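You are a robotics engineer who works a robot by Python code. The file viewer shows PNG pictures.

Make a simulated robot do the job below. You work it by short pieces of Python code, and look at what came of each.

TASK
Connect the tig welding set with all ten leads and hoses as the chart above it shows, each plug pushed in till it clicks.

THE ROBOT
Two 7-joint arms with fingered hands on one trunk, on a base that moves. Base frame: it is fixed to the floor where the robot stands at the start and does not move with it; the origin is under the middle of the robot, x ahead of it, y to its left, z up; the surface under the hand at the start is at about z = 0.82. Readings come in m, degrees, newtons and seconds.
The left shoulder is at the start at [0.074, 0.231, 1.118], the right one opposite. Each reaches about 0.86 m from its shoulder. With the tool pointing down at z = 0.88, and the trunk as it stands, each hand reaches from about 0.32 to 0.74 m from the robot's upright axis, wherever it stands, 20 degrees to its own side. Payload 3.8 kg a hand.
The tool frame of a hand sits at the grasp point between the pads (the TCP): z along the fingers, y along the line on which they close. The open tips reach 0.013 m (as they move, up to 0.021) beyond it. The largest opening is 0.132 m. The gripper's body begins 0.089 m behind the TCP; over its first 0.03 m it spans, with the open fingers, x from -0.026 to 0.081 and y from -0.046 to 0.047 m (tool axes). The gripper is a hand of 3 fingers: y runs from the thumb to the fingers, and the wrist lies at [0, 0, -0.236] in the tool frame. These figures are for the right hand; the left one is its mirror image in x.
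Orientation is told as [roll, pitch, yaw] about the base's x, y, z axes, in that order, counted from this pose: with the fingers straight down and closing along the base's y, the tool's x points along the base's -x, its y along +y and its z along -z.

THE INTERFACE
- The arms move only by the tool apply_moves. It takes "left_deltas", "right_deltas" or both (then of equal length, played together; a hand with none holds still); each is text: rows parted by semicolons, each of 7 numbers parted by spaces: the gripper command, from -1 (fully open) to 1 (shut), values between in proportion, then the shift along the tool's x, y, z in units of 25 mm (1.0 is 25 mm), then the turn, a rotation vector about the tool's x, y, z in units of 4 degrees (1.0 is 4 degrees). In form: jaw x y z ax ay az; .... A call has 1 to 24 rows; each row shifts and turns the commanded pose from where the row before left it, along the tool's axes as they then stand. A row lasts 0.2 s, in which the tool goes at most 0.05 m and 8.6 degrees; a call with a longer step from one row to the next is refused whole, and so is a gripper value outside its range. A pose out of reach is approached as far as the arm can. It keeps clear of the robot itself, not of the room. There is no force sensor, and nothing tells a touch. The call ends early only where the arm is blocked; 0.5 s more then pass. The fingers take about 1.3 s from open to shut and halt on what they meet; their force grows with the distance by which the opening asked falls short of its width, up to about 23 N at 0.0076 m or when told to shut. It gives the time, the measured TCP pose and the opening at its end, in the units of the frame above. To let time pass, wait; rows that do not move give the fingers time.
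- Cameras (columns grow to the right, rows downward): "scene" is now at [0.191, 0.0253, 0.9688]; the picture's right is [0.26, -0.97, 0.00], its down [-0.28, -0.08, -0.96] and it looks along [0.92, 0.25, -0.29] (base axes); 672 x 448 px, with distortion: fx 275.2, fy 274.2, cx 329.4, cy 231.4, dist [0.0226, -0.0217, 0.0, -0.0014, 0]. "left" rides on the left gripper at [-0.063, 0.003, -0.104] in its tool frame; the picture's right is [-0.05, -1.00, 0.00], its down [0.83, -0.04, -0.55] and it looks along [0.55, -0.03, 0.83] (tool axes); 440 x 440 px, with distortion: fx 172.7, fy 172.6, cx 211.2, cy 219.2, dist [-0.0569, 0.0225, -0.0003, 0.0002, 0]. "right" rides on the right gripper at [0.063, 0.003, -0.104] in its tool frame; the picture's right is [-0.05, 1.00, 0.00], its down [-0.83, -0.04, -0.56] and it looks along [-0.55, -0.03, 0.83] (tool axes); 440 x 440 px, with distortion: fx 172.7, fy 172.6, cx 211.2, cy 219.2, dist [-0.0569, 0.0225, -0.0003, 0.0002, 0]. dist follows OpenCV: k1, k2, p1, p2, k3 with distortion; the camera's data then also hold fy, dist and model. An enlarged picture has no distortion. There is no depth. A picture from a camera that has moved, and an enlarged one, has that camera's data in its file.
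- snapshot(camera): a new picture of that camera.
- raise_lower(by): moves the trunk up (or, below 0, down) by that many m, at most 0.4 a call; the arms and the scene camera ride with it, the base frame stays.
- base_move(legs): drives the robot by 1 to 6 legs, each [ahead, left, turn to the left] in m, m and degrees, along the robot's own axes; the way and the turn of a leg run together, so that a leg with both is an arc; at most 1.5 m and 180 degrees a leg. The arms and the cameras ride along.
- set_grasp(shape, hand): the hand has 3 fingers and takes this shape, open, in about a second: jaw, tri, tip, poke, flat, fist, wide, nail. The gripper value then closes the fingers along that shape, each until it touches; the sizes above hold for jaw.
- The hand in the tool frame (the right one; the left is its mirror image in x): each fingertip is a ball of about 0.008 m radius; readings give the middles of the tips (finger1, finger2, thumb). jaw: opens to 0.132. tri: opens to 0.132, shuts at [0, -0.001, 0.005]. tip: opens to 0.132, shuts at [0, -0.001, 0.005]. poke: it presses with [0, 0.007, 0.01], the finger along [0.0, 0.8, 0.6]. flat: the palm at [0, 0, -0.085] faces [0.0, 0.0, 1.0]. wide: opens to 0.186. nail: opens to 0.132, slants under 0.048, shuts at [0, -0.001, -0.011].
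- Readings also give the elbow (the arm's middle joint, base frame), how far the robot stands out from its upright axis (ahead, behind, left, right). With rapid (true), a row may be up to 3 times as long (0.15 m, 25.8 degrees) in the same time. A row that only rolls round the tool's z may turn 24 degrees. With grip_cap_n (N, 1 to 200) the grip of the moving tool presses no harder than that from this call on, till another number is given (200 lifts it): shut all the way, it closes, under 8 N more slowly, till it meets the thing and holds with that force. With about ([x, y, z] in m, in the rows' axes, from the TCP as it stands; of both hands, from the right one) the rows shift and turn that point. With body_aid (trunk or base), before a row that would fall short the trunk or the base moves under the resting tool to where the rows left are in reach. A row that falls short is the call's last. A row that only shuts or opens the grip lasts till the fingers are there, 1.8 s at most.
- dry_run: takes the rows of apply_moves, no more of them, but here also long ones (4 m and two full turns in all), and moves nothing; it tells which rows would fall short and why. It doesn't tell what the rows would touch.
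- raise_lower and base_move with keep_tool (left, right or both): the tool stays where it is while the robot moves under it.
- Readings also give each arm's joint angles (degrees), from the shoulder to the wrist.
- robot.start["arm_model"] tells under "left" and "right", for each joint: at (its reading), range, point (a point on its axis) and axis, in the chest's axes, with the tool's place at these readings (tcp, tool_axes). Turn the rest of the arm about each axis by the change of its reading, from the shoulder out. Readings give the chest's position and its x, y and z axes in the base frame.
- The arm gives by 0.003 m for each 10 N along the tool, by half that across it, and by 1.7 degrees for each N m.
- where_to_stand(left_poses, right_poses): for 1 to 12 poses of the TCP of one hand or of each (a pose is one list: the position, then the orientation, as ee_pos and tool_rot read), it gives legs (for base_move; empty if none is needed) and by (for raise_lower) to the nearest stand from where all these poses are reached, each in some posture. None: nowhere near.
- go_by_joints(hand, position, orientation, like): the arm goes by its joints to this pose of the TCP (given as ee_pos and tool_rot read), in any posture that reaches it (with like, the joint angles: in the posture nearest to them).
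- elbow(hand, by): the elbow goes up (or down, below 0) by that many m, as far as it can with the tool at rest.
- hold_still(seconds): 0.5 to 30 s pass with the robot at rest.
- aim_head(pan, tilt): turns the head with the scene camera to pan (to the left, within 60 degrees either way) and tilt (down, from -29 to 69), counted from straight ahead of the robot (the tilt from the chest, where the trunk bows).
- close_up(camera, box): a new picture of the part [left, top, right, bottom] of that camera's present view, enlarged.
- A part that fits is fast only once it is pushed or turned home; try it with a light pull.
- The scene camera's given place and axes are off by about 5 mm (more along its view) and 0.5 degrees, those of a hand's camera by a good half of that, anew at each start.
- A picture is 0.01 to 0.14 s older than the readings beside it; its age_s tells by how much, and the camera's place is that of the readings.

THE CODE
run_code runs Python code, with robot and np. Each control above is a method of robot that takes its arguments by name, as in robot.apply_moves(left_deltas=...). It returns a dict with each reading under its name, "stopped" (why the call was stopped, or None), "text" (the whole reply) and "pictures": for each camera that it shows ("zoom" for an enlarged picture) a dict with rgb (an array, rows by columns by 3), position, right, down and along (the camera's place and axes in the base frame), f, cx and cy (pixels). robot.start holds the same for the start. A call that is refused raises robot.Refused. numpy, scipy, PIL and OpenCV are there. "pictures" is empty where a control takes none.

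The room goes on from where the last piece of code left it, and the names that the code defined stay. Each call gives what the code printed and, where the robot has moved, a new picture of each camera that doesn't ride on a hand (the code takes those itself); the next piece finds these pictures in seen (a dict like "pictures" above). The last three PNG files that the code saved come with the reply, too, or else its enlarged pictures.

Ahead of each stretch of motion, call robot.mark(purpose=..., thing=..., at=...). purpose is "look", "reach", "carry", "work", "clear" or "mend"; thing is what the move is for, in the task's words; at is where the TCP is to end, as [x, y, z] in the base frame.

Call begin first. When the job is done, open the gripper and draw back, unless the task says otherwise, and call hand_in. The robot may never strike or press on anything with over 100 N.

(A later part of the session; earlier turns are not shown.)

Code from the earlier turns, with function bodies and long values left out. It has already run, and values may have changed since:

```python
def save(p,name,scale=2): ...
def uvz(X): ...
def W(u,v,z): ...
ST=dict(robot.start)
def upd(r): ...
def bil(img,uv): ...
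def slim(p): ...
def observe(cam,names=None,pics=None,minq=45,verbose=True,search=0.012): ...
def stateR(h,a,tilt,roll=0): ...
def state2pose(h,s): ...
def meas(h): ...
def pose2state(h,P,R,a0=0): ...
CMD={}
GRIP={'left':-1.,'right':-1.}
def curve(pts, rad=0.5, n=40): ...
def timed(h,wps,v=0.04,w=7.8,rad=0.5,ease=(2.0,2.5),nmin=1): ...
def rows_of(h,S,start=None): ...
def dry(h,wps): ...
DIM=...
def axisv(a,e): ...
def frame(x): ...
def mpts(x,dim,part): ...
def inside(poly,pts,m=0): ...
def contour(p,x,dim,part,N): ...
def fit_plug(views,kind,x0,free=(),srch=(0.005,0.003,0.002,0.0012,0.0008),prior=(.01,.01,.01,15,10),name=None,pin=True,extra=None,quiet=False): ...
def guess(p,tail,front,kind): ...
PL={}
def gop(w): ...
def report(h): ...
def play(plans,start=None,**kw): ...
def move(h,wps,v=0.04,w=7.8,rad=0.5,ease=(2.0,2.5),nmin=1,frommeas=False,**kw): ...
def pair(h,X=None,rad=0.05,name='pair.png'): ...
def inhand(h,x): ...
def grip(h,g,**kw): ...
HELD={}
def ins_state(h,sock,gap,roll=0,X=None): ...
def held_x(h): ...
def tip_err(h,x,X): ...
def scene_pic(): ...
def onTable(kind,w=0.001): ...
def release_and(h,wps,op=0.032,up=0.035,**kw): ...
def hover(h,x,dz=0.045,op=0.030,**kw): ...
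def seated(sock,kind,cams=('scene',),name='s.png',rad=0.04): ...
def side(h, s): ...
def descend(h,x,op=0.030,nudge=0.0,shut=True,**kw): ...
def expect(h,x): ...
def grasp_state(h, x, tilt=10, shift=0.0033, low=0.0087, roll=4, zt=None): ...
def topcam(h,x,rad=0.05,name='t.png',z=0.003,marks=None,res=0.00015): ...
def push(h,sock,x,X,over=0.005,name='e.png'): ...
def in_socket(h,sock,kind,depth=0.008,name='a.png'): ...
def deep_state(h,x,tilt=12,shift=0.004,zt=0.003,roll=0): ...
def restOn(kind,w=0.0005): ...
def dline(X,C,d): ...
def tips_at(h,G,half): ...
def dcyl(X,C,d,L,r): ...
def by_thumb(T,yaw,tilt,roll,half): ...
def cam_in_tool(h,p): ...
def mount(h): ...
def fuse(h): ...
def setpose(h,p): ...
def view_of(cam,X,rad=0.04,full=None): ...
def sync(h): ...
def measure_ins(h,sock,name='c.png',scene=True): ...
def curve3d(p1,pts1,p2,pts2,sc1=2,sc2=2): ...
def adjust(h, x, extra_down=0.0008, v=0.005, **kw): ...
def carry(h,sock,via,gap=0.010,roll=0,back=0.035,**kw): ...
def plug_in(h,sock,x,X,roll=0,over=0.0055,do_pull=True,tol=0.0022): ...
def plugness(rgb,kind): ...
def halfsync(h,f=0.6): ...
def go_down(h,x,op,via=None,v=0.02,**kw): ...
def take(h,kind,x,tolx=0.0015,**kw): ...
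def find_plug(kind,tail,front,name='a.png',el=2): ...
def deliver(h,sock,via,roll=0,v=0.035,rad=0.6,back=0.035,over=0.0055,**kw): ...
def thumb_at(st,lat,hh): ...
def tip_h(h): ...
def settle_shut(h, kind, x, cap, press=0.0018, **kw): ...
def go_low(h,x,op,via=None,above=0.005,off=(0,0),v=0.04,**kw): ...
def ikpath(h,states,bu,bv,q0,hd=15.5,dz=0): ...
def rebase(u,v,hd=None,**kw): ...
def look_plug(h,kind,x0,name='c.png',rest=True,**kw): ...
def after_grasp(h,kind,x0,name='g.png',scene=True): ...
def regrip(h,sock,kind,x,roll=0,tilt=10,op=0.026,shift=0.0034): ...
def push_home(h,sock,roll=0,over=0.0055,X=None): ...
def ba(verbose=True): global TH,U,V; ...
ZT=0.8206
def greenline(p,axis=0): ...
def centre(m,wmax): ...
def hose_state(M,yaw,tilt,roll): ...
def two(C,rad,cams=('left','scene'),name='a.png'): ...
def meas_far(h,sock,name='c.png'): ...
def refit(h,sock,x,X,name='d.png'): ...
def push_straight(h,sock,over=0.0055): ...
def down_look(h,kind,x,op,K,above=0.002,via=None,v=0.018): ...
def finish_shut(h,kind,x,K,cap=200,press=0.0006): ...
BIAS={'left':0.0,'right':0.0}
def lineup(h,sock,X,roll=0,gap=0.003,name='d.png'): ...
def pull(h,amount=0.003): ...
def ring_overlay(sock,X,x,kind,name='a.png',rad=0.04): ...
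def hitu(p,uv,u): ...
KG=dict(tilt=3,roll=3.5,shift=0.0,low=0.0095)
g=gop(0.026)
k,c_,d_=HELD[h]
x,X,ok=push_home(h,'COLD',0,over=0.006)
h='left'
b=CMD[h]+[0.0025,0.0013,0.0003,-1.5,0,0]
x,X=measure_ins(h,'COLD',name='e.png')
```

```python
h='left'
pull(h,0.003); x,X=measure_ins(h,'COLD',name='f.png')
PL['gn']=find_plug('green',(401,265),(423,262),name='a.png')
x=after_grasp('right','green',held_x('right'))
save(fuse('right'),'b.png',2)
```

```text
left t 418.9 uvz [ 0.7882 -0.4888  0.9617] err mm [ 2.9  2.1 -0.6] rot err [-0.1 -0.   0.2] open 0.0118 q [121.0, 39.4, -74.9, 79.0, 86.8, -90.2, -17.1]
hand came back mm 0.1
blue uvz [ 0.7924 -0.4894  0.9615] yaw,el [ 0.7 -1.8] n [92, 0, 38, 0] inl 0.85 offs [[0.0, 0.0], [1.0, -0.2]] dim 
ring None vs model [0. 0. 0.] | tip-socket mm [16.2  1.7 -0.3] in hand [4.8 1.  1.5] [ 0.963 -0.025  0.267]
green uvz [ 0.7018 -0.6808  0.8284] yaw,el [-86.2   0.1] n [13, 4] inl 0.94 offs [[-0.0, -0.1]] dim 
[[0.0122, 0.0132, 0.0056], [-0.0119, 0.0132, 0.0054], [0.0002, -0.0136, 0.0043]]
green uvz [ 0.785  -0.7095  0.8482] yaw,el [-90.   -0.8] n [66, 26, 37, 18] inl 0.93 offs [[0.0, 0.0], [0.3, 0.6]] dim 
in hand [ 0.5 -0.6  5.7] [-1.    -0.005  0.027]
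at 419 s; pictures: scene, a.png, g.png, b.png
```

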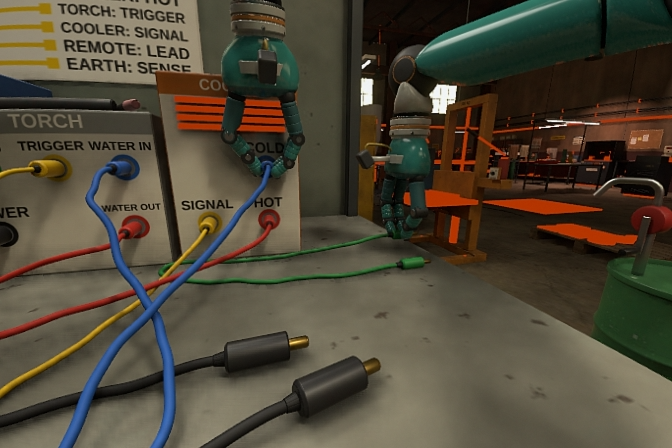

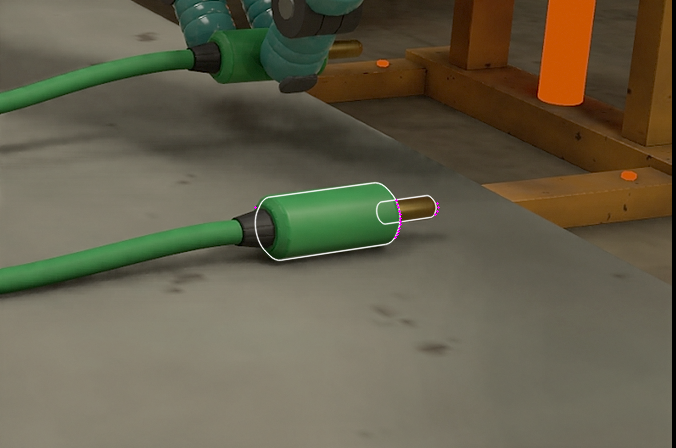

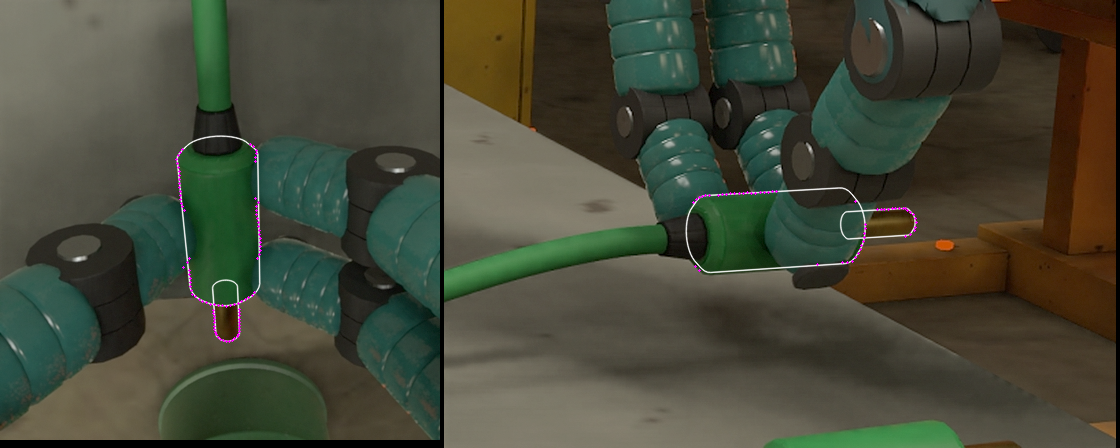

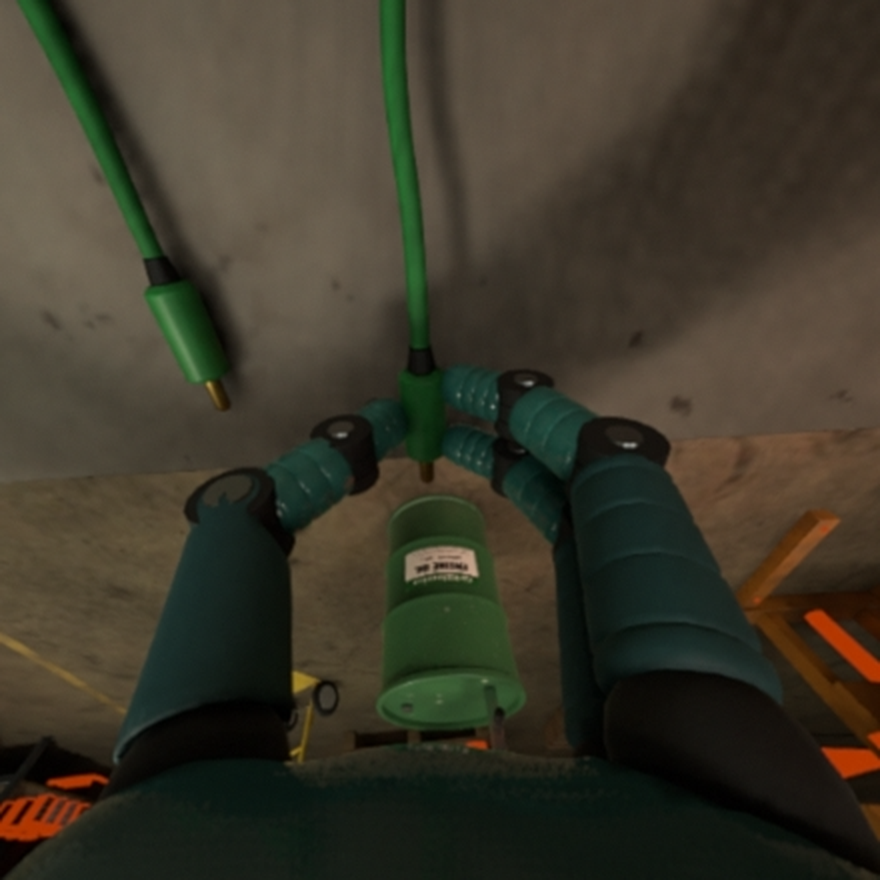

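```python
h='left'
halfsync(h)
wait=[0.67,-0.45,1.05,-50,6,0]
robot.mark(purpose="clear",thing="blue plug in cooler COLD",at=W(*wait[:3]).tolist())
release_and(h,[[0.72,-0.48,1.03,-10,10,0],wait],op=0.025,up=0.03,v=0.035,rad=0.6); HELD.pop(h,None)
seated('COLD','blue')
h='right'
wr=[[0.78,-0.70,0.90,-91,2,2],[0.70,-0.69,0.96,-100,2,2],[0.60,-0.672,0.96,-116,-6,2],[0.535,-0.665,0.91,-127,-18,2]]
dry(h,wr)
robot.mark(purpose="carry",thing="green plug, clear of its partner",at=W(*wr[-1][:3]).tolist())
move(h,wr,v=0.02,w=5,rad=0.6,ease=(3,3),grip_cap_n=13)
print(ST['right_fingertips'])
x=after_grasp('right','green',held_x('right'))
save(scene_pic(),'a.png',2)
```

```text
left t 422.4 uvz [ 0.6668 -0.4498  1.0509] err mm [-3.2  0.2  0.9] rot err [-0.2 -0.1 -0.4] open 0.0255 q [123.6, 51.2, -62.8, 98.5, 104.6, -100.3, -54.6]
COLD gap mm -0.1 ring 59
every row is in reach
right fingertips at the last pose, as now bent (base frame): [[0.717, -0.482, 0.908], [0.709, -0.504, 0.902], [0.688, -0.484, 0.906]]
right t 426.7 uvz [ 0.5359 -0.6637  0.9093] err mm [ 0.9  1.3 -0.7] rot err [ 0.3  0.1 -0.2] open 0.0114 q [109.6, 94.8, -78.8, 143.8, 93.6, -62.6, 104.5]
[[0.0122, 0.0132, 0.0056], [-0.0119, 0.0132, 0.0054], [0.0, -0.0142, 0.0031]]
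[[0.0122, 0.0132, 0.0056], [-0.0119, 0.0132, 0.0054], [0.0, -0.0142, 0.0031]]
green uvz [ 0.5361 -0.6622  0.9027] yaw,el [-126.9  -18.2] n [62, 26, 74, 30] inl 0.95 offs [[0.0, -0.0], [-0.1, 0.1]] dim 
in hand [ 0.4 -0.6  5.8] [-1.    -0.006  0.001]
at 427 s; pictures: scene, s.png, g.png, a.png
```

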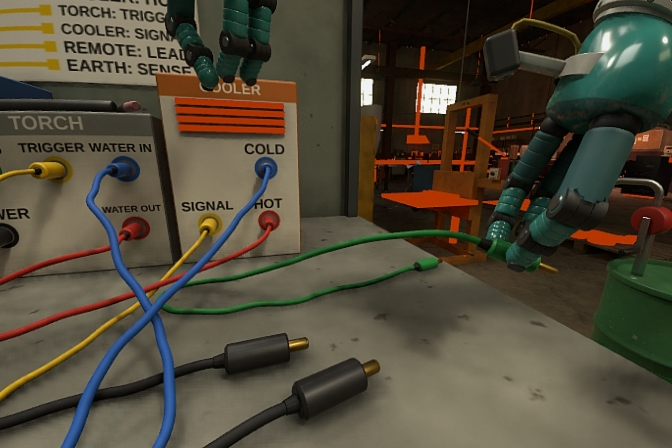

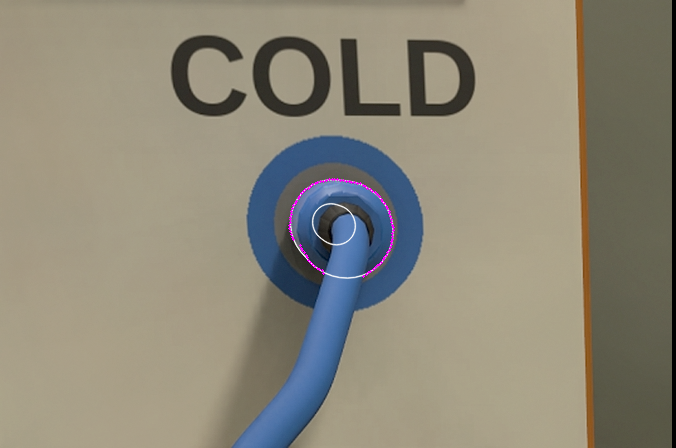

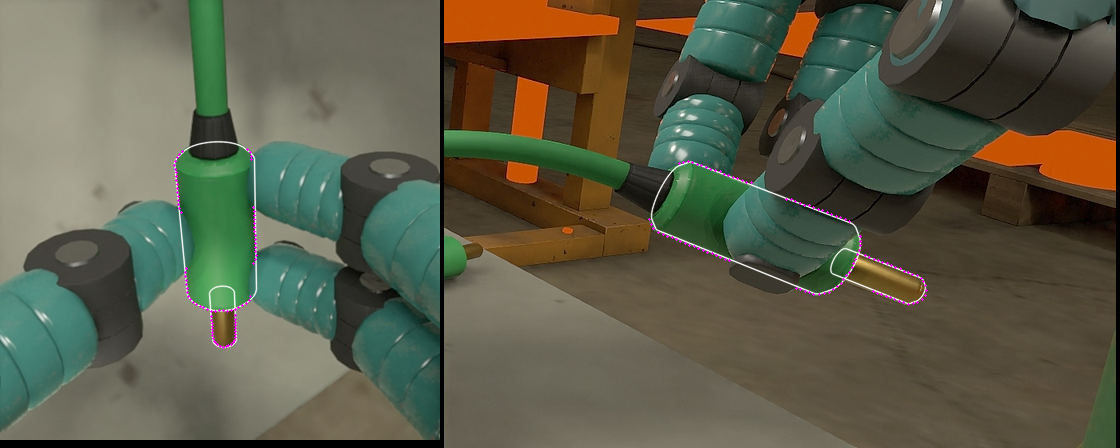

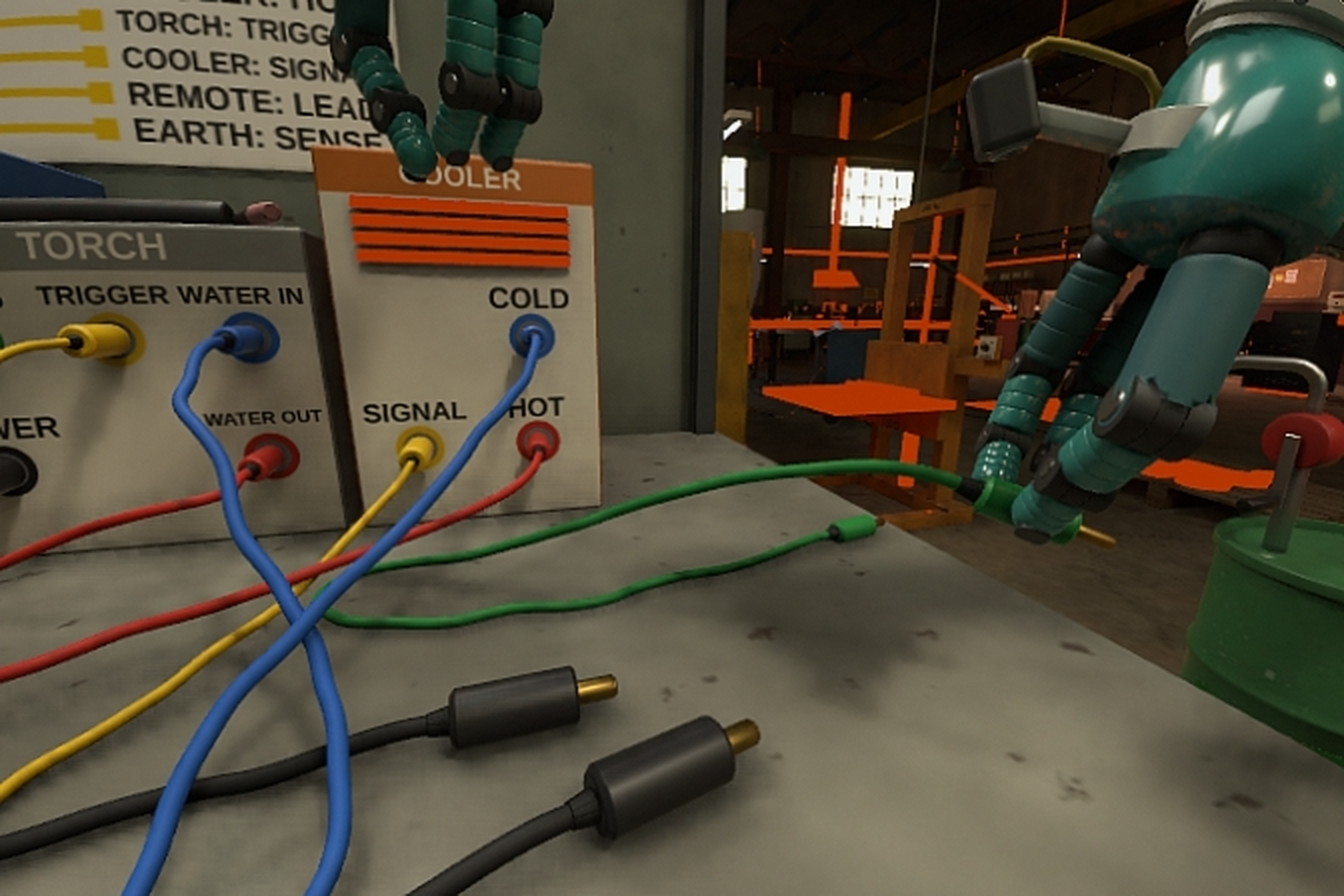

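```python
h='right'
PL['gn']=find_plug('green',(417,267),(437,263),name='a.png')
k,c_,d_=HELD[h]
T=np.array([0.562,-0.632,0.8358,-118,0.5,2])
xn=PL['gn'].copy(); Hh=hover(h,xn,dz=0.032,op=0.023,**KG)
dry(h,[T+[0,0,0.025,0,0,0],T,T+[0,0,0.04,0,0,0],Hh])
robot.mark(purpose="carry",thing="green plug, laid down for the left hand",at=W(*T[:3]).tolist())
move(h,[T+[-0.003,-0.004,0.025,0,-2,0],T],v=0.014,w=5,rad=0.6,ease=(2,3))
print(tip_h(h)); x=after_grasp(h,'green',held_x(h)); PL['g1']=x
```

```text
green uvz [ 0.6969 -0.7019  0.8285] yaw,el [-77.4  -0.4] n [22, 3] inl 0.92 offs [[-0.0, -0.2]] dim 
every row is in reach
right fingertips at the last pose, as now bent (base frame): [[0.871, -0.462, 0.863], [0.882, -0.483, 0.865], [0.853, -0.486, 0.865]]
right t 428.7 uvz [ 0.5613 -0.6304  0.8359] err mm [-0.7  1.6  0.1] rot err [ 0.4 -0.1  0. ] open 0.0115 q [108.8, 67.6, -85.4, 129.4, 87.5, -77.6, 106.7]
[0.0107 0.0104 0.0117]
[[0.0119, 0.0133, 0.005], [-0.0119, 0.0132, 0.0054], [0.0, -0.0142, 0.0031]]
green uvz [ 0.5601 -0.6306  0.83  ] yaw,el [-117.8   -0.8] n [61, 26, 36, 35] inl 0.9 offs [[0.0, 0.0], [0.0, 0.6]] dim 
in hand [-0.2 -0.8  5.9] [-1.     0.004  0.017]
at 429 s; pictures: scene, a.png, g.png
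```

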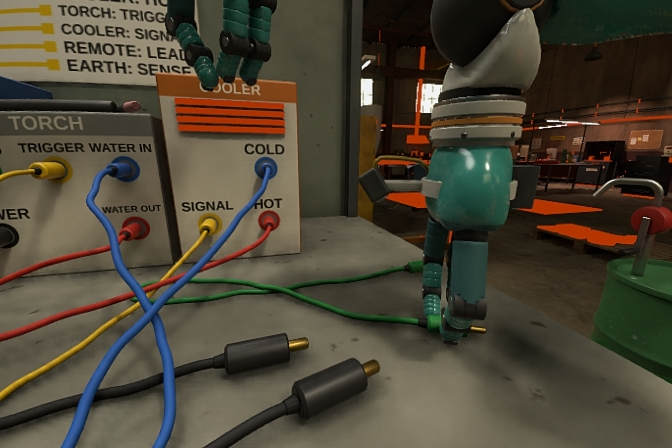

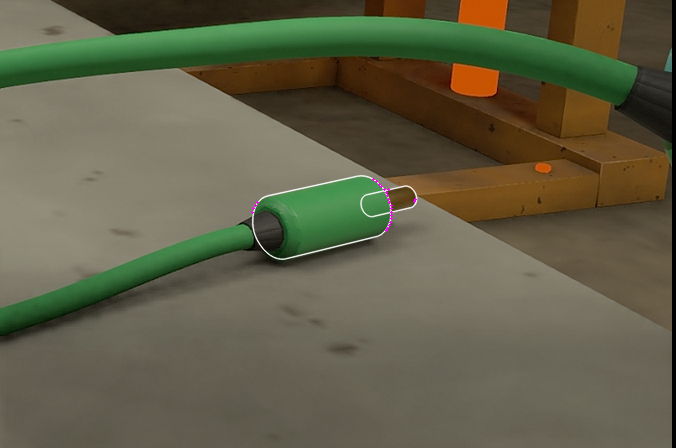

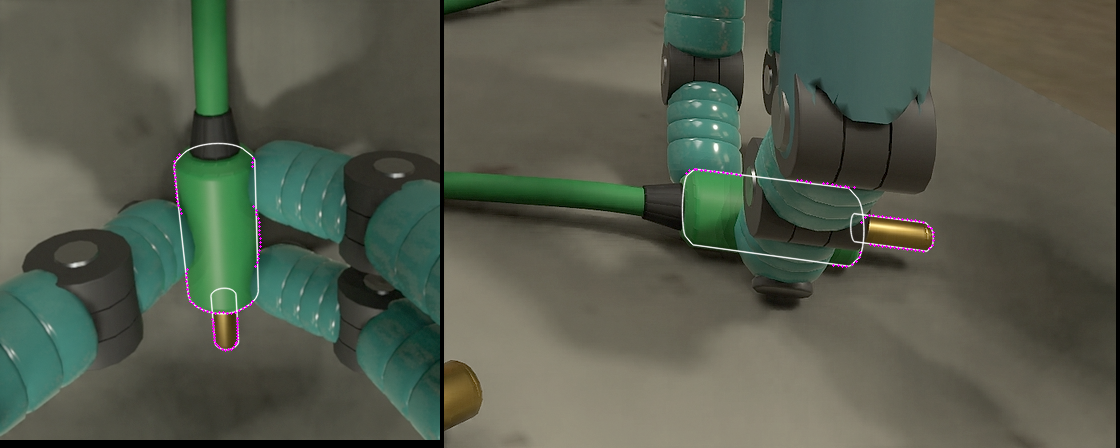

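```python
h='right'
xn=np.array([0.699,-0.695,0.8285,-78,0]); Hh=hover(h,xn,dz=0.032,op=0.023,**KG); g=gop(0.023)
robot.mark(purpose="reach",thing="other plug of the second green hose",at=W(*grasp_state(h,xn,**KG)[:3]).tolist())
c=CMD[h].copy(); GRIP[h]=g
S=timed(h,[list(c+[0,0,0.035,0,0,0])+[g],[0.64,-0.67,0.885,-95,3,3,g],Hh],v=0.03,rad=0.6,ease=(2.5,3))
play({h:np.r_[[np.r_[c,g]],S]}); HELD.pop(h,None)
x=look_plug(h,'green',xn,srch=(0.01,0.007,0.005,0.003,0.002,0.0012,0.0008)); PL['gn']=x
```

```text
right t 432.0 uvz [ 0.697  -0.6909  0.8656] err mm [-1.7  4.  -2.1] rot err [0.1 0.1 0.2] open 0.0217 q [108.5, 65.3, -81.8, 100.9, 91.3, -80.8, 40.3]
green uvz [ 0.6928 -0.6873  0.8291] yaw,el [-86.8   0.2] n [95, 29, 94, 28] inl 0.98 offs [[0.0, 0.0], [0.6, 0.3]] dim 
in tool [ 6.7 -5.4 36.3] [-0.987 -0.155  0.038]
at 432 s; pictures: scene, c.png
```

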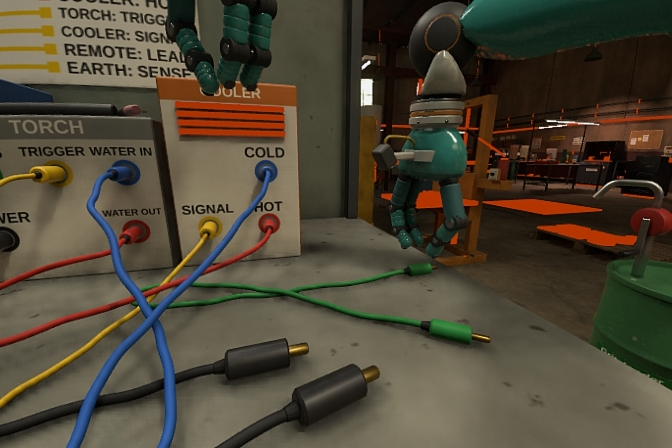

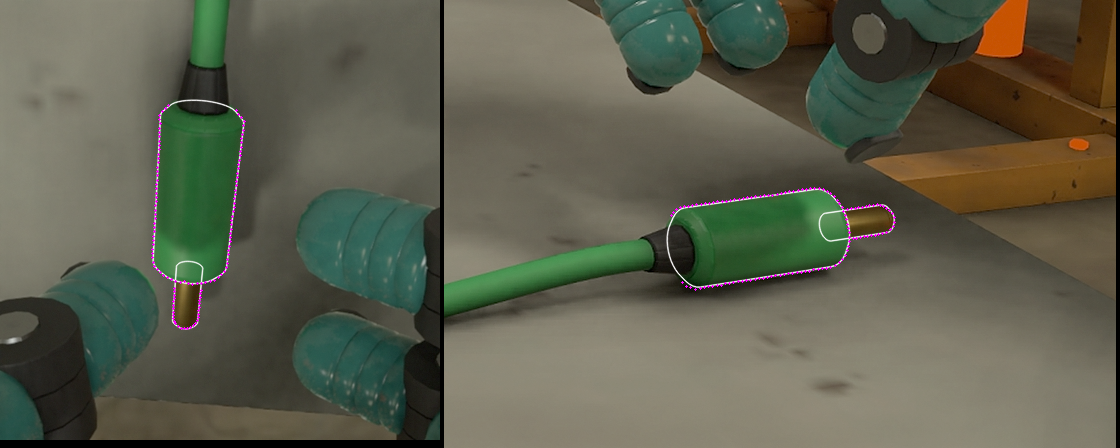

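```python
h='right'
KG=dict(tilt=4,roll=3,shift=0.0003,low=0.0095)
def small_pick(h,kind,x,K,cap=12,op=0.023):
    x=x.copy(); x[2]=ZT+DIM[kind][1]+0.0002
    halfsync(h); G=grasp_state(h,x,**K); g=gop(op)
    move(h,[list(G+[0,0,0.018,0,0,0])+[g],list(G+[0,0,0.001,0,0,0])+[g]],v=0.012,w=5,ease=(1.5,3.5))
    x=look_plug(h,kind,x); print(tip_h(h)); c,d=inhand(h,x)
    if abs(c[1])>0.0035 or abs(abs(c[0])-K['shift'])>0.003 or abs(d[1])>0.2: print('LOOK FIRST'); return x,False
    P,R=meas(h); want=np.array([K['shift']*(1 if h=='left' else -1),-0.0005,0]); dl=uvz(R@((c-want)*[1,1,0])); dl[2]=0
    b=CMD[h]+np.r_[dl*0.8,0,0,0]; b[2]-=max(0.001,tip_h(h).min()-0.0077)
    play({h:np.array([np.r_[b,GRIP[h]],np.r_[b,GRIP[h]],np.r_[b,1.0]])},grip_cap_n=cap)
    x=after_grasp(h,kind,expect(h,x)); print(tip_h(h)); return x,True
x,ok=small_pick(h,'green',PL['gn'],KG)
```

```text
right t 433.6 uvz [ 0.6926 -0.6856  0.8354] err mm [ 0.1  1.  -1.2] rot err [ 0.2 -0.1 -0. ] open 0.0217 q [106.2, 62.9, -83.2, 101.0, 88.1, -79.9, 51.5]
green uvz [ 0.6925 -0.6864  0.8293] yaw,el [-86.5   0.7] n [93, 25, 54, 0] inl 0.99 offs [[0.0, 0.0], [0.4, 0.2]] dim 
in tool [ 0.1 -0.4  6.5] [-0.998  0.006  0.055]
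[0.0103 0.0115 0.0103]
right t 435.4 uvz [ 0.693  -0.6864  0.8351] err mm [ 0.4 -0.   1.1] rot err [ 0.2 -0.1 -0. ] open 0.0114 q [106.0, 62.8, -83.1, 100.9, 88.1, -79.8, 51.5]
[[0.0116, 0.0143, 0.0047], [-0.0115, 0.0138, 0.0046], [0.0001, -0.0134, 0.0031]]
green uvz [ 0.6926 -0.6872  0.83  ] yaw,el [-88.3  -0.4] n [64, 24, 4, 1] inl 0.95 offs [[0.0, 0.0], [0.2, 0.8]] dim 
in hand [-0.4  0.1  5.2] [-0.997 -0.027  0.072]
[0.0099 0.0115 0.0108]
at 435 s; pictures: scene, c.png, g.png
```

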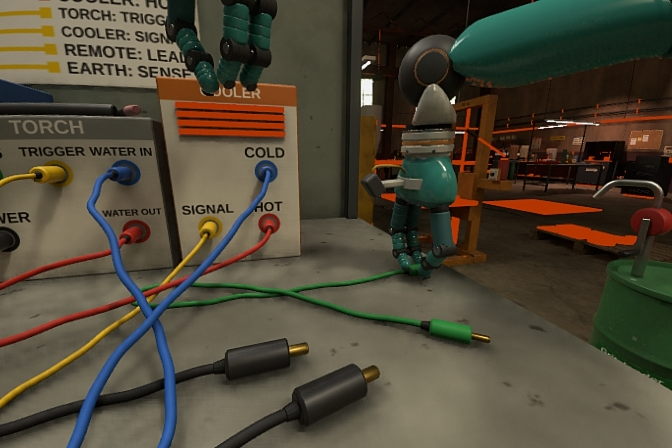

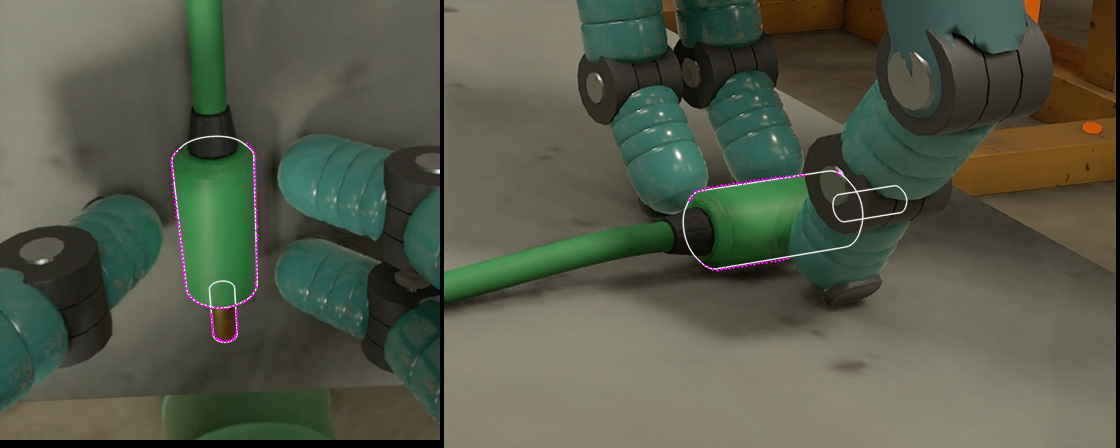

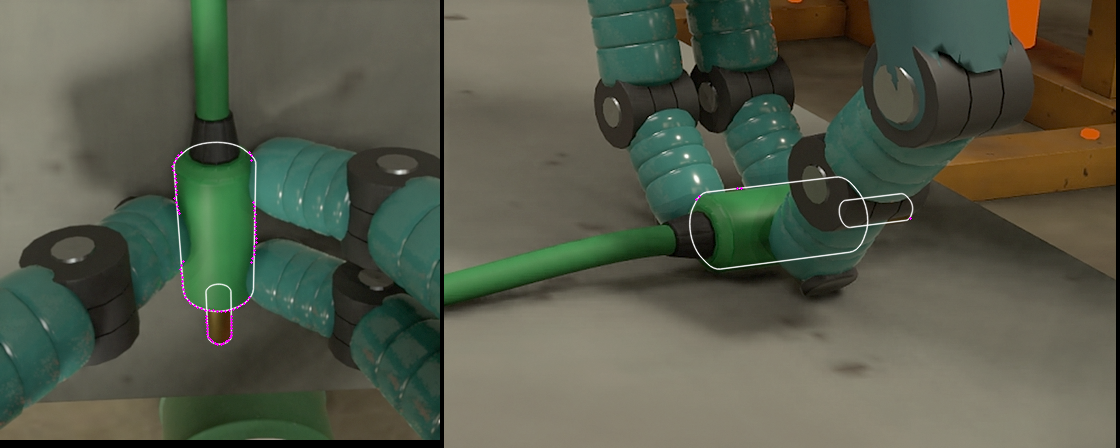

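```python
x1=find_plug('green',(430,326),(470,335),name='a.png'); PL['g1']=x1
halfsync('left'); c=CMD['right'].copy()
KGL=dict(tilt=4,roll=2.5,shift=0.0003,low=0.0095)
Hh=hover('left',x1,dz=0.032,op=0.023,**KGL)
wr=[[c[0]+0.004,c[1],0.85,-86,4,3],[0.765,-0.685,0.862,-76,2,2]]
wl=[[0.59,-0.57,0.97,-100,4,-2],Hh]
robot.mark(purpose="reach",thing="green plug laid down, for the left hand",at=W(*grasp_state('left',x1,**KGL)[:3]).tolist())
Sr=timed('right',wr,v=0.016,rad=0.6,ease=(3,2)); Sl=timed('left',wl,v=0.03,rad=0.6,ease=(3,3.5)); print(len(Sr),len(Sl))
play({'right':Sr,'left':Sl})
print(ST['right_fingertips'])
x=look_plug('left','green',x1,srch=(0.01,0.007,0.005,0.003,0.002,0.0012,0.0008)); PL['g1']=x
```

```text
green uvz [ 0.559  -0.6332  0.8285] yaw,el [-127.6    0.4] n [11, 6] inl 0.76 offs [[-0.0, -0.0]] dim 
8 14
right t 438.6 uvz [ 0.7649 -0.6829  0.862 ] err mm [-0.1  2.1  0. ] rot err [ 0.2 -0.1 -0.2] open 0.0119 q [109.6, 55.0, -81.6, 80.1, 93.7, -82.4, 27.8]
left t 438.6 uvz [ 0.5573 -0.6342  0.8664] err mm [-2.4 -1.4 -1. ] rot err [-0.   0.1 -0.3] open 0.0233 q [113.2, 15.0, -71.8, 84.5, 91.2, -90.0, -116.8]
[[0.0116, 0.0143, 0.0047], [-0.0115, 0.0138, 0.0046], [0.0001, -0.0134, 0.0031]]
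green uvz [ 0.5612 -0.6342  0.829 ] yaw,el [-136.6   -0.1] n [95, 29, 87, 36] inl 0.96 offs [[0.0, -0.0], [0.6, 0.4]] dim 
in tool [-4.6 -4.8 36.4] [0.985 0.153 0.079]
at 439 s; pictures: scene, a.png, c.png
```

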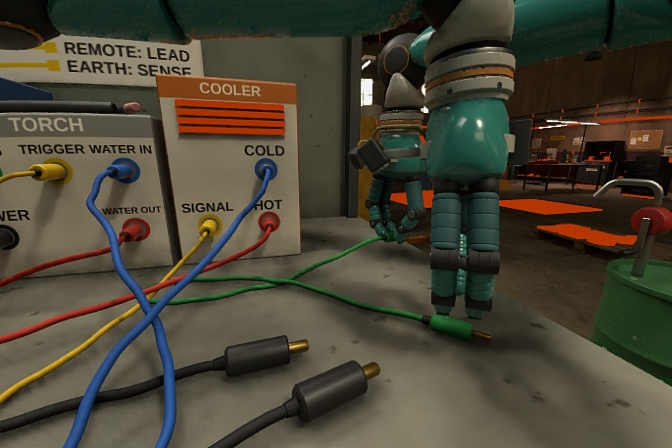

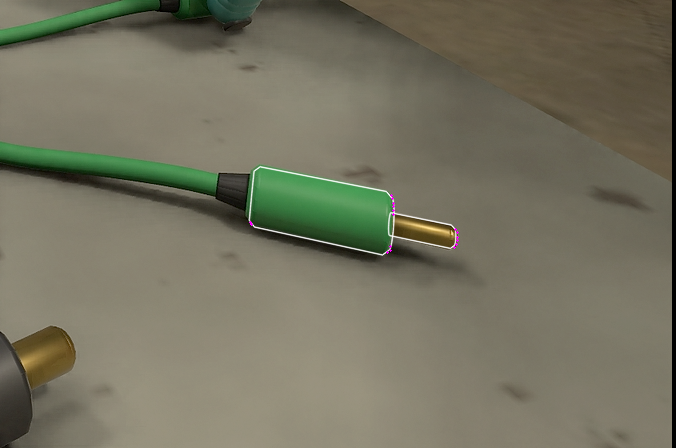

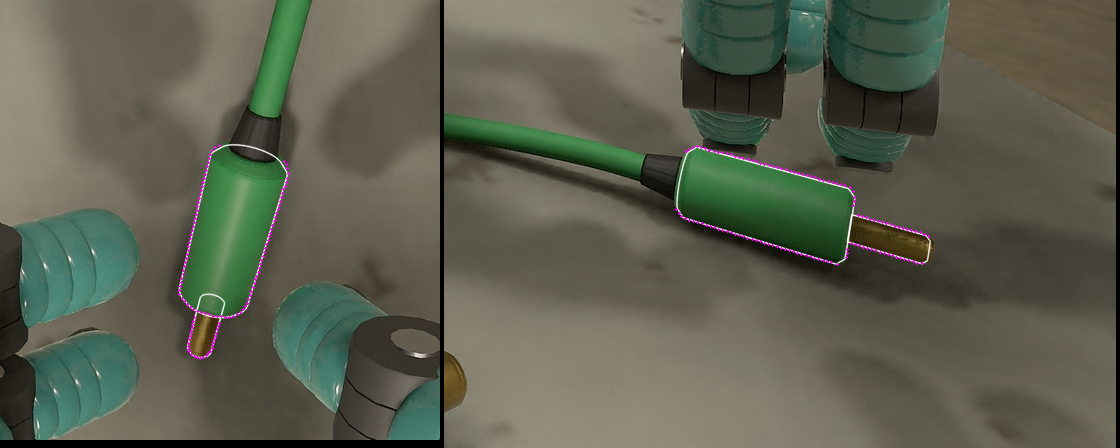

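```python
x,ok=small_pick('left','green',PL['g1'],KGL); print(ST['right_opening'])
```

```text
left t 440.2 uvz [ 0.5618 -0.6337  0.835 ] err mm [-0.   0.2 -1.4] rot err [0.1 0.2 0.5] open 0.0233 q [111.4, 14.0, -74.7, 82.6, 89.9, -87.6, -126.7]
green uvz [ 0.5613 -0.6331  0.8295] yaw,el [-136.7   -0.8] n [93, 25, 16, 28] inl 0.92 offs [[0.0, 0.0], [0.6, 0.1]] dim 
in tool [-0.6 -0.5  6.4] [0.996 0.007 0.086]
[0.0104 0.012  0.0102]
left t 441.7 uvz [ 0.5627 -0.6339  0.835 ] err mm [ 0.4 -0.5  1.1] rot err [-0.1  0.   0.5] open 0.0122 q [111.3, 14.1, -74.7, 82.7, 89.7, -87.4, -126.7]
[[-0.0117, 0.014, 0.0054], [0.0119, 0.013, 0.0046], [-0.0008, -0.0144, 0.0042]]
green uvz [ 0.5621 -0.634   0.8287] yaw,el [-136.1   -0.1] n [71, 26, 14, 31] inl 0.85 offs [[0.0, -0.0], [0.7, 0.1]] dim 
in hand [ 0.2 -0.2  6.3] [ 0.997 -0.003  0.075]
[0.0088 0.0113 0.0096]
0.0119
at 442 s; pictures: scene, c.png, g.png
```

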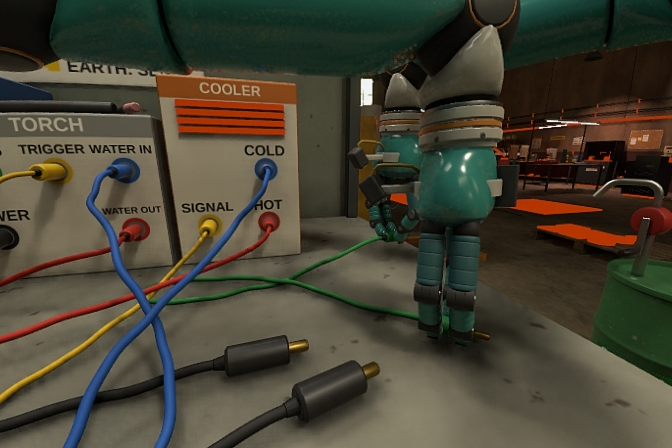

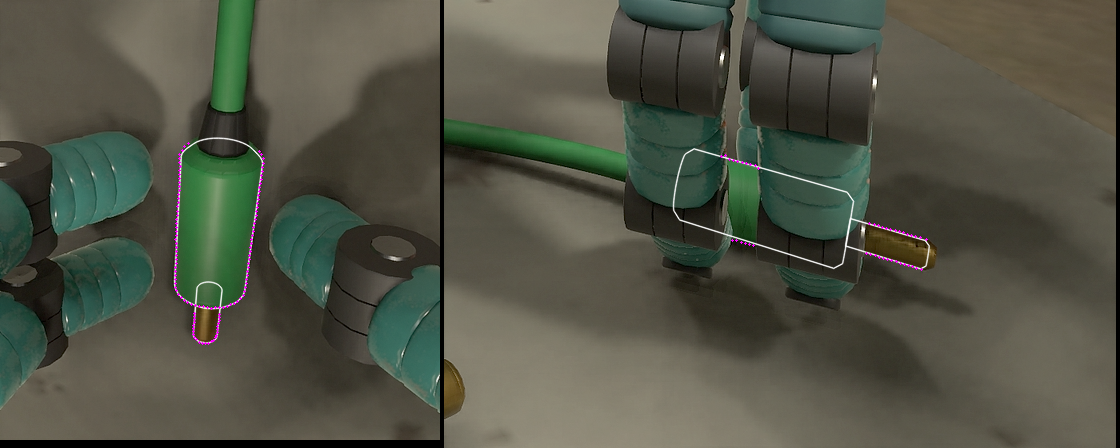

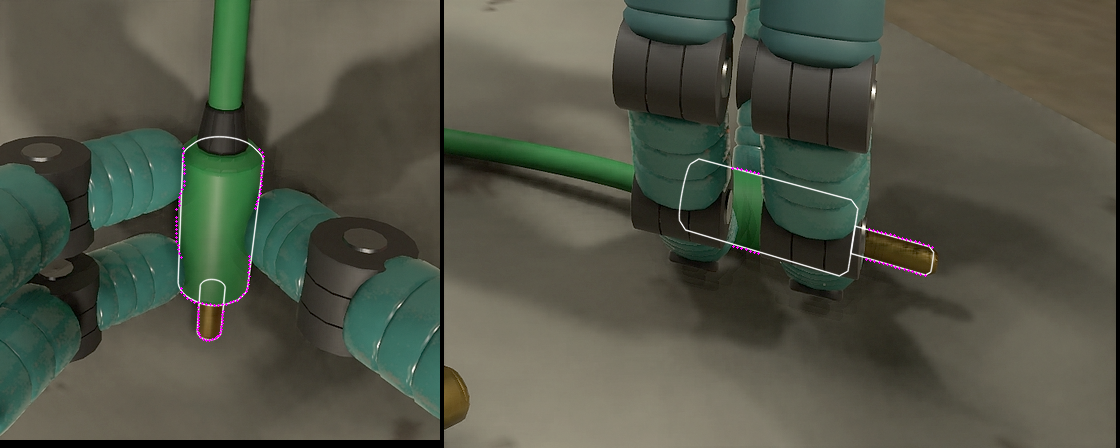

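```python
def sync2(Sa,Sb):
    n=max(len(Sa),len(Sb))
    return n
def dry2(wl,wr):
    rl=rows_of('left',[np.r_[np.array(w[:6],float),GRIP['left']] for w in wl],meas('left')); rr=rows_of('right',[np.r_[np.array(w[:6],float),GRIP['right']] for w in wr],meas('right'))
    print(robot.dry_run(left_deltas=';'.join(rl),right_deltas=';'.join(rr))['text'])
def both(wl,wr,v=0.025,w=6,rad=0.6,ease=(3,3),**kw):
    n=max(len(timed('left',wl,v,w,rad,ease)),len(timed('right',wr,v,w,rad,ease)))
    return play({'left':timed('left',wl,v,w,rad,ease,nmin=n),'right':timed('right',wr,v,w,rad,ease,nmin=n)},**kw)
cl=CMD['left'].copy(); cr=CMD['right'].copy()
wl1=[[cl[0]-0.003,cl[1]-0.004,0.855,-135,4,-2],[0.555,-0.675,0.96,-125,10,-2],[0.56,-0.655,1.09,-100,22,0]]
wr1=[[cr[0],cr[1]-0.008,0.88,-76,3,2],[0.755,-0.75,0.97,-78,10,2],[0.745,-0.77,1.10,-65,22,0]]
wl2=[[0.58,-0.56,1.16,-55,28,0],[0.61,-0.42,1.18,-10,30,0]]
wr2=[[0.69,-0.75,1.16,-35,28,0],[0.60,-0.66,1.18,-8,30,0]]
dry2(wl1+wl2,wr1+wr2)
```

```text
every row is in reach
left fingertips at the last pose, as now bent (base frame): [[0.698, -0.249, 1.17], [0.719, -0.246, 1.182], [0.705, -0.221, 1.177]]
right fingertips at the last pose, as now bent (base frame): [[0.753, -0.456, 1.169], [0.774, -0.454, 1.181], [0.767, -0.481, 1.176]]
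at 442 s; pictures: scene
```

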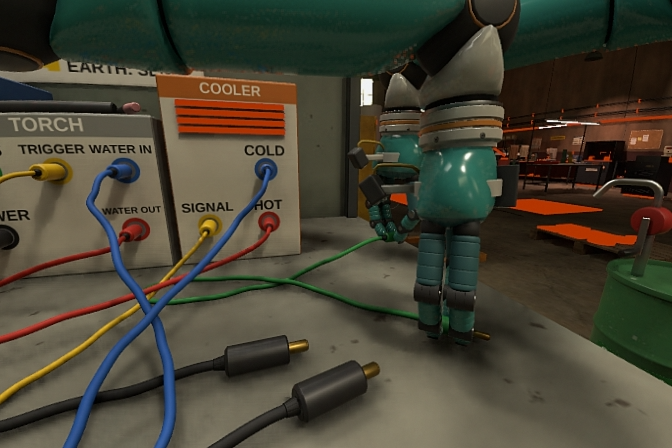

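```python
robot.mark(purpose="carry",thing="green hose to ARGON OUT and welder GAS IN",at=W(*wl1[-1][:3]).tolist())
both(wl1,wr1,v=0.02,w=5,ease=(4,3),grip_cap_n=13)
print(ST['left_fingertips'],ST['right_fingertips'])
save(scene_pic(),'a.png',2)
```

```text
left t 445.6 uvz [ 0.5619 -0.6549  1.0887] err mm [ 1.9  0.1 -1.3] rot err [0.  0.2 0.2] open 0.0117 q [127.3, 25.5, -55.3, 86.6, 102.9, -88.8, -88.3]
right t 445.6 uvz [ 0.7457 -0.7706  1.1   ] err mm [ 0.7 -0.6  0. ] rot err [-0.   0.1 -0.1] open 0.012 q [135.4, 63.2, -86.1, 80.1, 91.8, -105.4, 9.7]
[[-0.0117, 0.014, 0.0054], [0.0119, 0.013, 0.0046], [-0.0008, -0.0144, 0.0042]] [[0.0116, 0.0143, 0.0047], [-0.0115, 0.0138, 0.0046], [0.0001, -0.0134, 0.0031]]
at 446 s; pictures: scene, a.png
```

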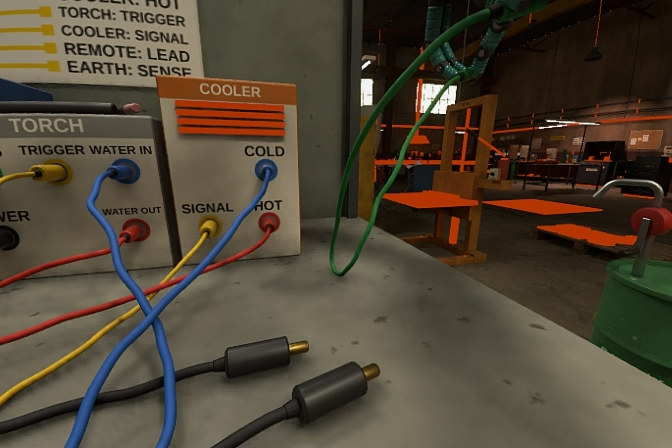

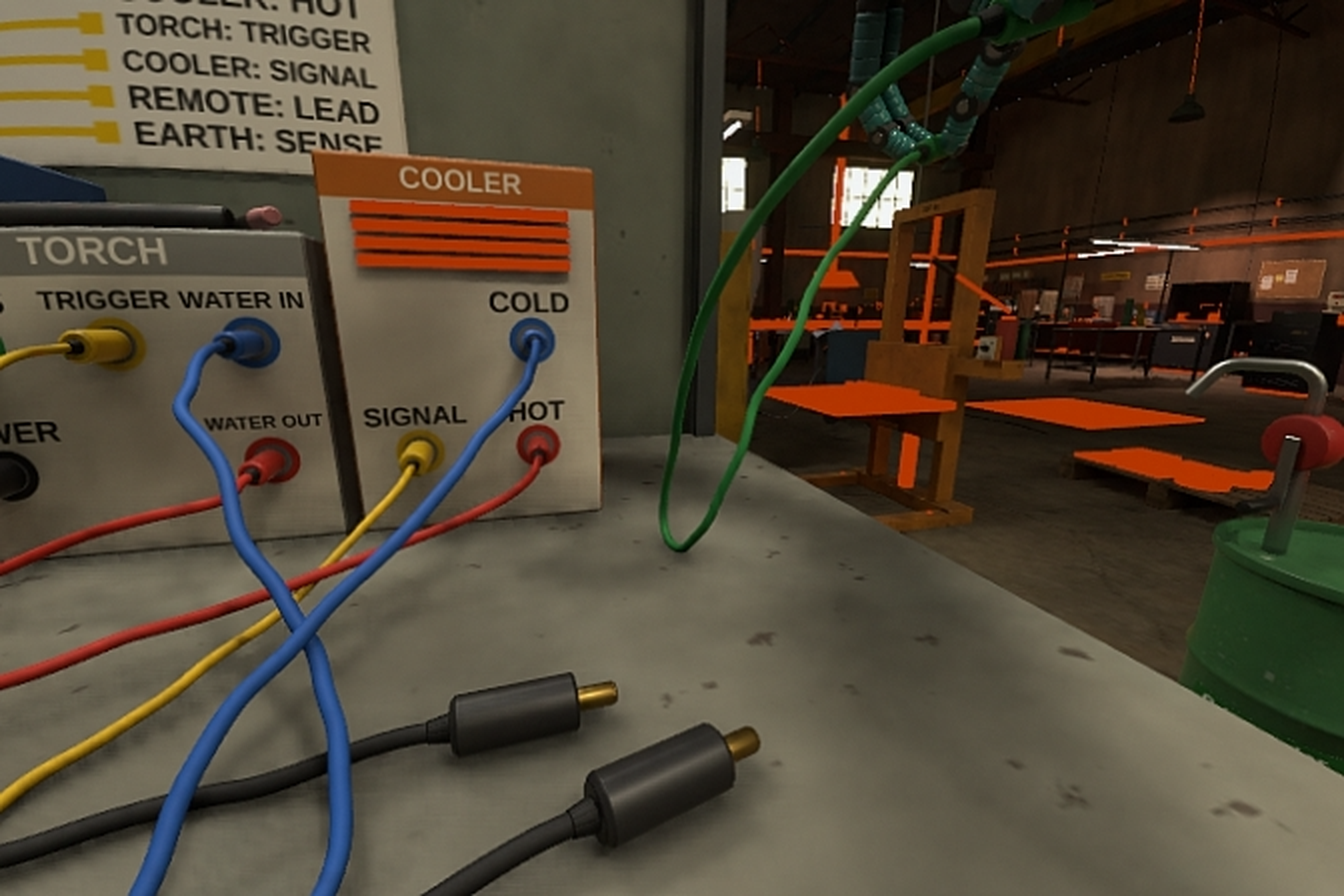

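```python
both(wl2,wr2,v=0.025,w=6,ease=(3,3))
print(ST['left_fingertips'],ST['right_fingertips'])
r=upd(robot.aim_head(pan=0,tilt=15))
save(scene_pic(),'a.png',2)
```

```text
left t 449.8 uvz [ 0.6106 -0.4199  1.1799] err mm [ 0.6  0.1 -0.1] rot err [ 0.1 -0.   0.1] open 0.0117 q [145.1, 59.8, -62.9, 115.1, 104.2, -103.6, -2.2]
right t 449.8 uvz [ 0.602  -0.6594  1.1804] err mm [2.  0.6 0.4] rot err [0.3 0.3 0.2] open 0.0119 q [145.7, 79.0, -69.1, 118.8, 105.7, -99.6, -15.6]
[[-0.0117, 0.014, 0.0054], [0.0119, 0.013, 0.0046], [-0.0008, -0.0144, 0.0042]] [[0.0116, 0.0143, 0.0047], [-0.0115, 0.0138, 0.0046], [0.0, -0.0147, 0.0041]]
at 451 s; pictures: scene, a.png
```

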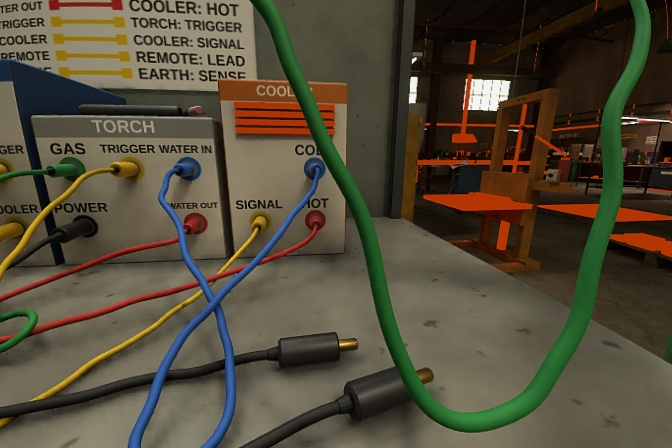

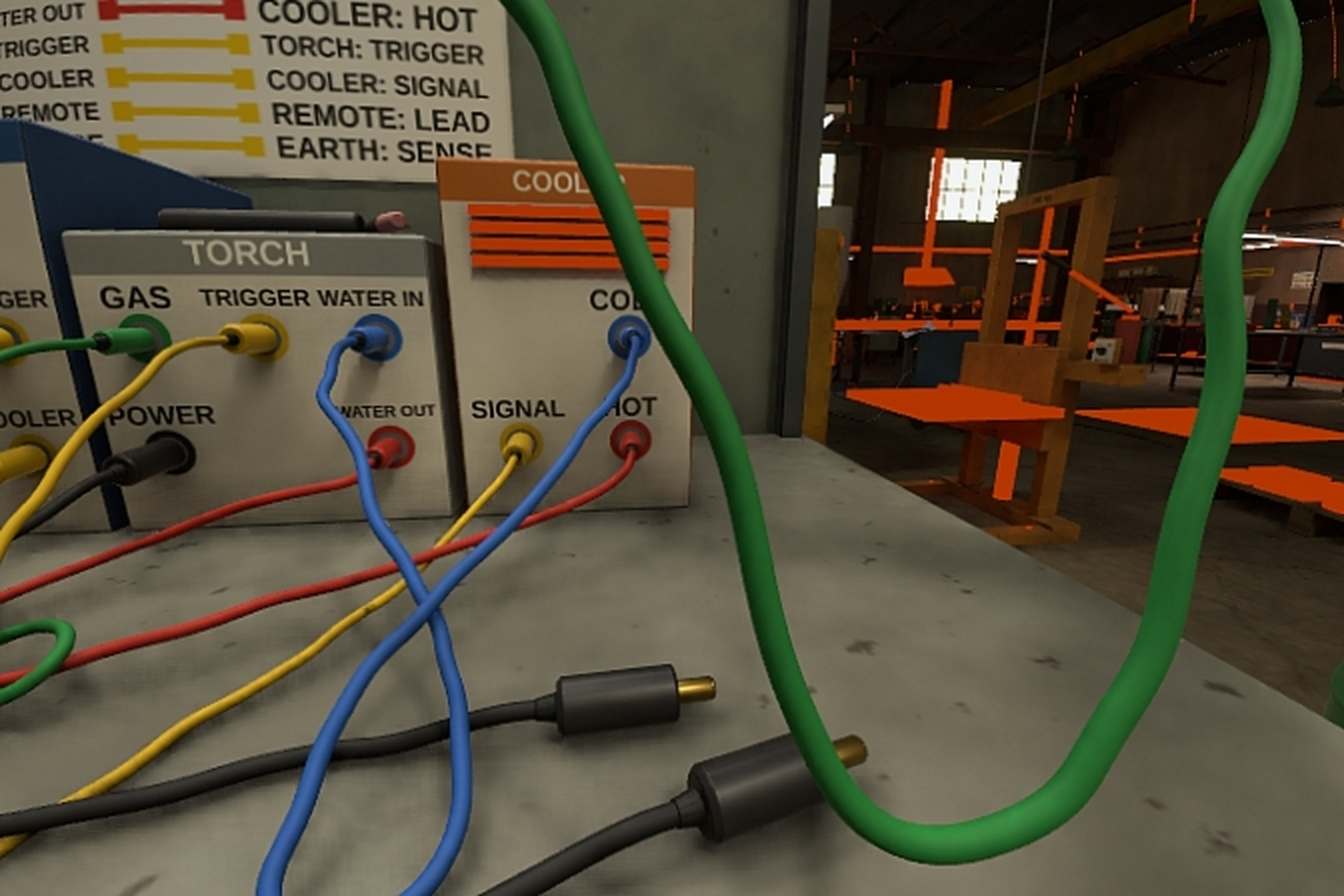

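```python
for sk,kd in [('POWER','black'),('GAS','green'),('TTRIG','yellow'),('WOUT','red')]:
    try: seated(sk,kd,name='s_%s.png'%sk)
    except Exception as e: print(sk,e)
robot.mark(purpose="carry",thing="green hose to ARGON OUT and welder GAS IN",at=W(0.58,0.24,1.18).tolist())
r=rebase(0.16,0.17); print(r['stopped'],ST['left_opening'],ST['right_opening']); print(CMD)
xl=after_grasp('left','green',held_x('left'),scene=False); xr=after_grasp('right','green',held_x('right'),scene=False,name='h.png')
save(scene_pic(),'a.png',2)
```

```text
POWER gap mm -0.3 ring 52
GAS gap mm 1.2 ring 35
TTRIG gap mm -1.3 ring 42
WOUT gap mm 0.9 ring 52
base [0.152  0.2009 0.    ] 17.1
None 0.0111 0.0107
{'right': array([ 0.5932,  0.0353,  1.1802,  0.6156, 29.8202,  0.2783]), 'left': array([ 0.5681,  0.2747,  1.182 , -1.4607, 30.0743,  0.1259])}
[[-0.0117, 0.014, 0.0054], [0.0121, 0.0134, 0.0055], [-0.0008, -0.0144, 0.0042]]
green uvz [0.5702 0.2746 1.1768] yaw,el [-0.  26.2] n [58, 26] inl 0.95 offs [[-0.0, 0.0]] dim 
in hand [-0.7  0.1  5.5] [ 0.997 -0.023  0.068]
[[0.0116, 0.0143, 0.0047], [-0.0115, 0.0138, 0.0046], [0.0, -0.0147, 0.0041]]
green uvz [0.5966 0.0352 1.1754] yaw,el [-1.6 25. ] n [60, 24] inl 0.95 offs [[-0.0, -0.0]] dim 
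in hand [-0.6 -0.2  5.9] [-0.996 -0.033  0.084]
at 457 s; pictures: scene, g.png, h.png, a.png
```

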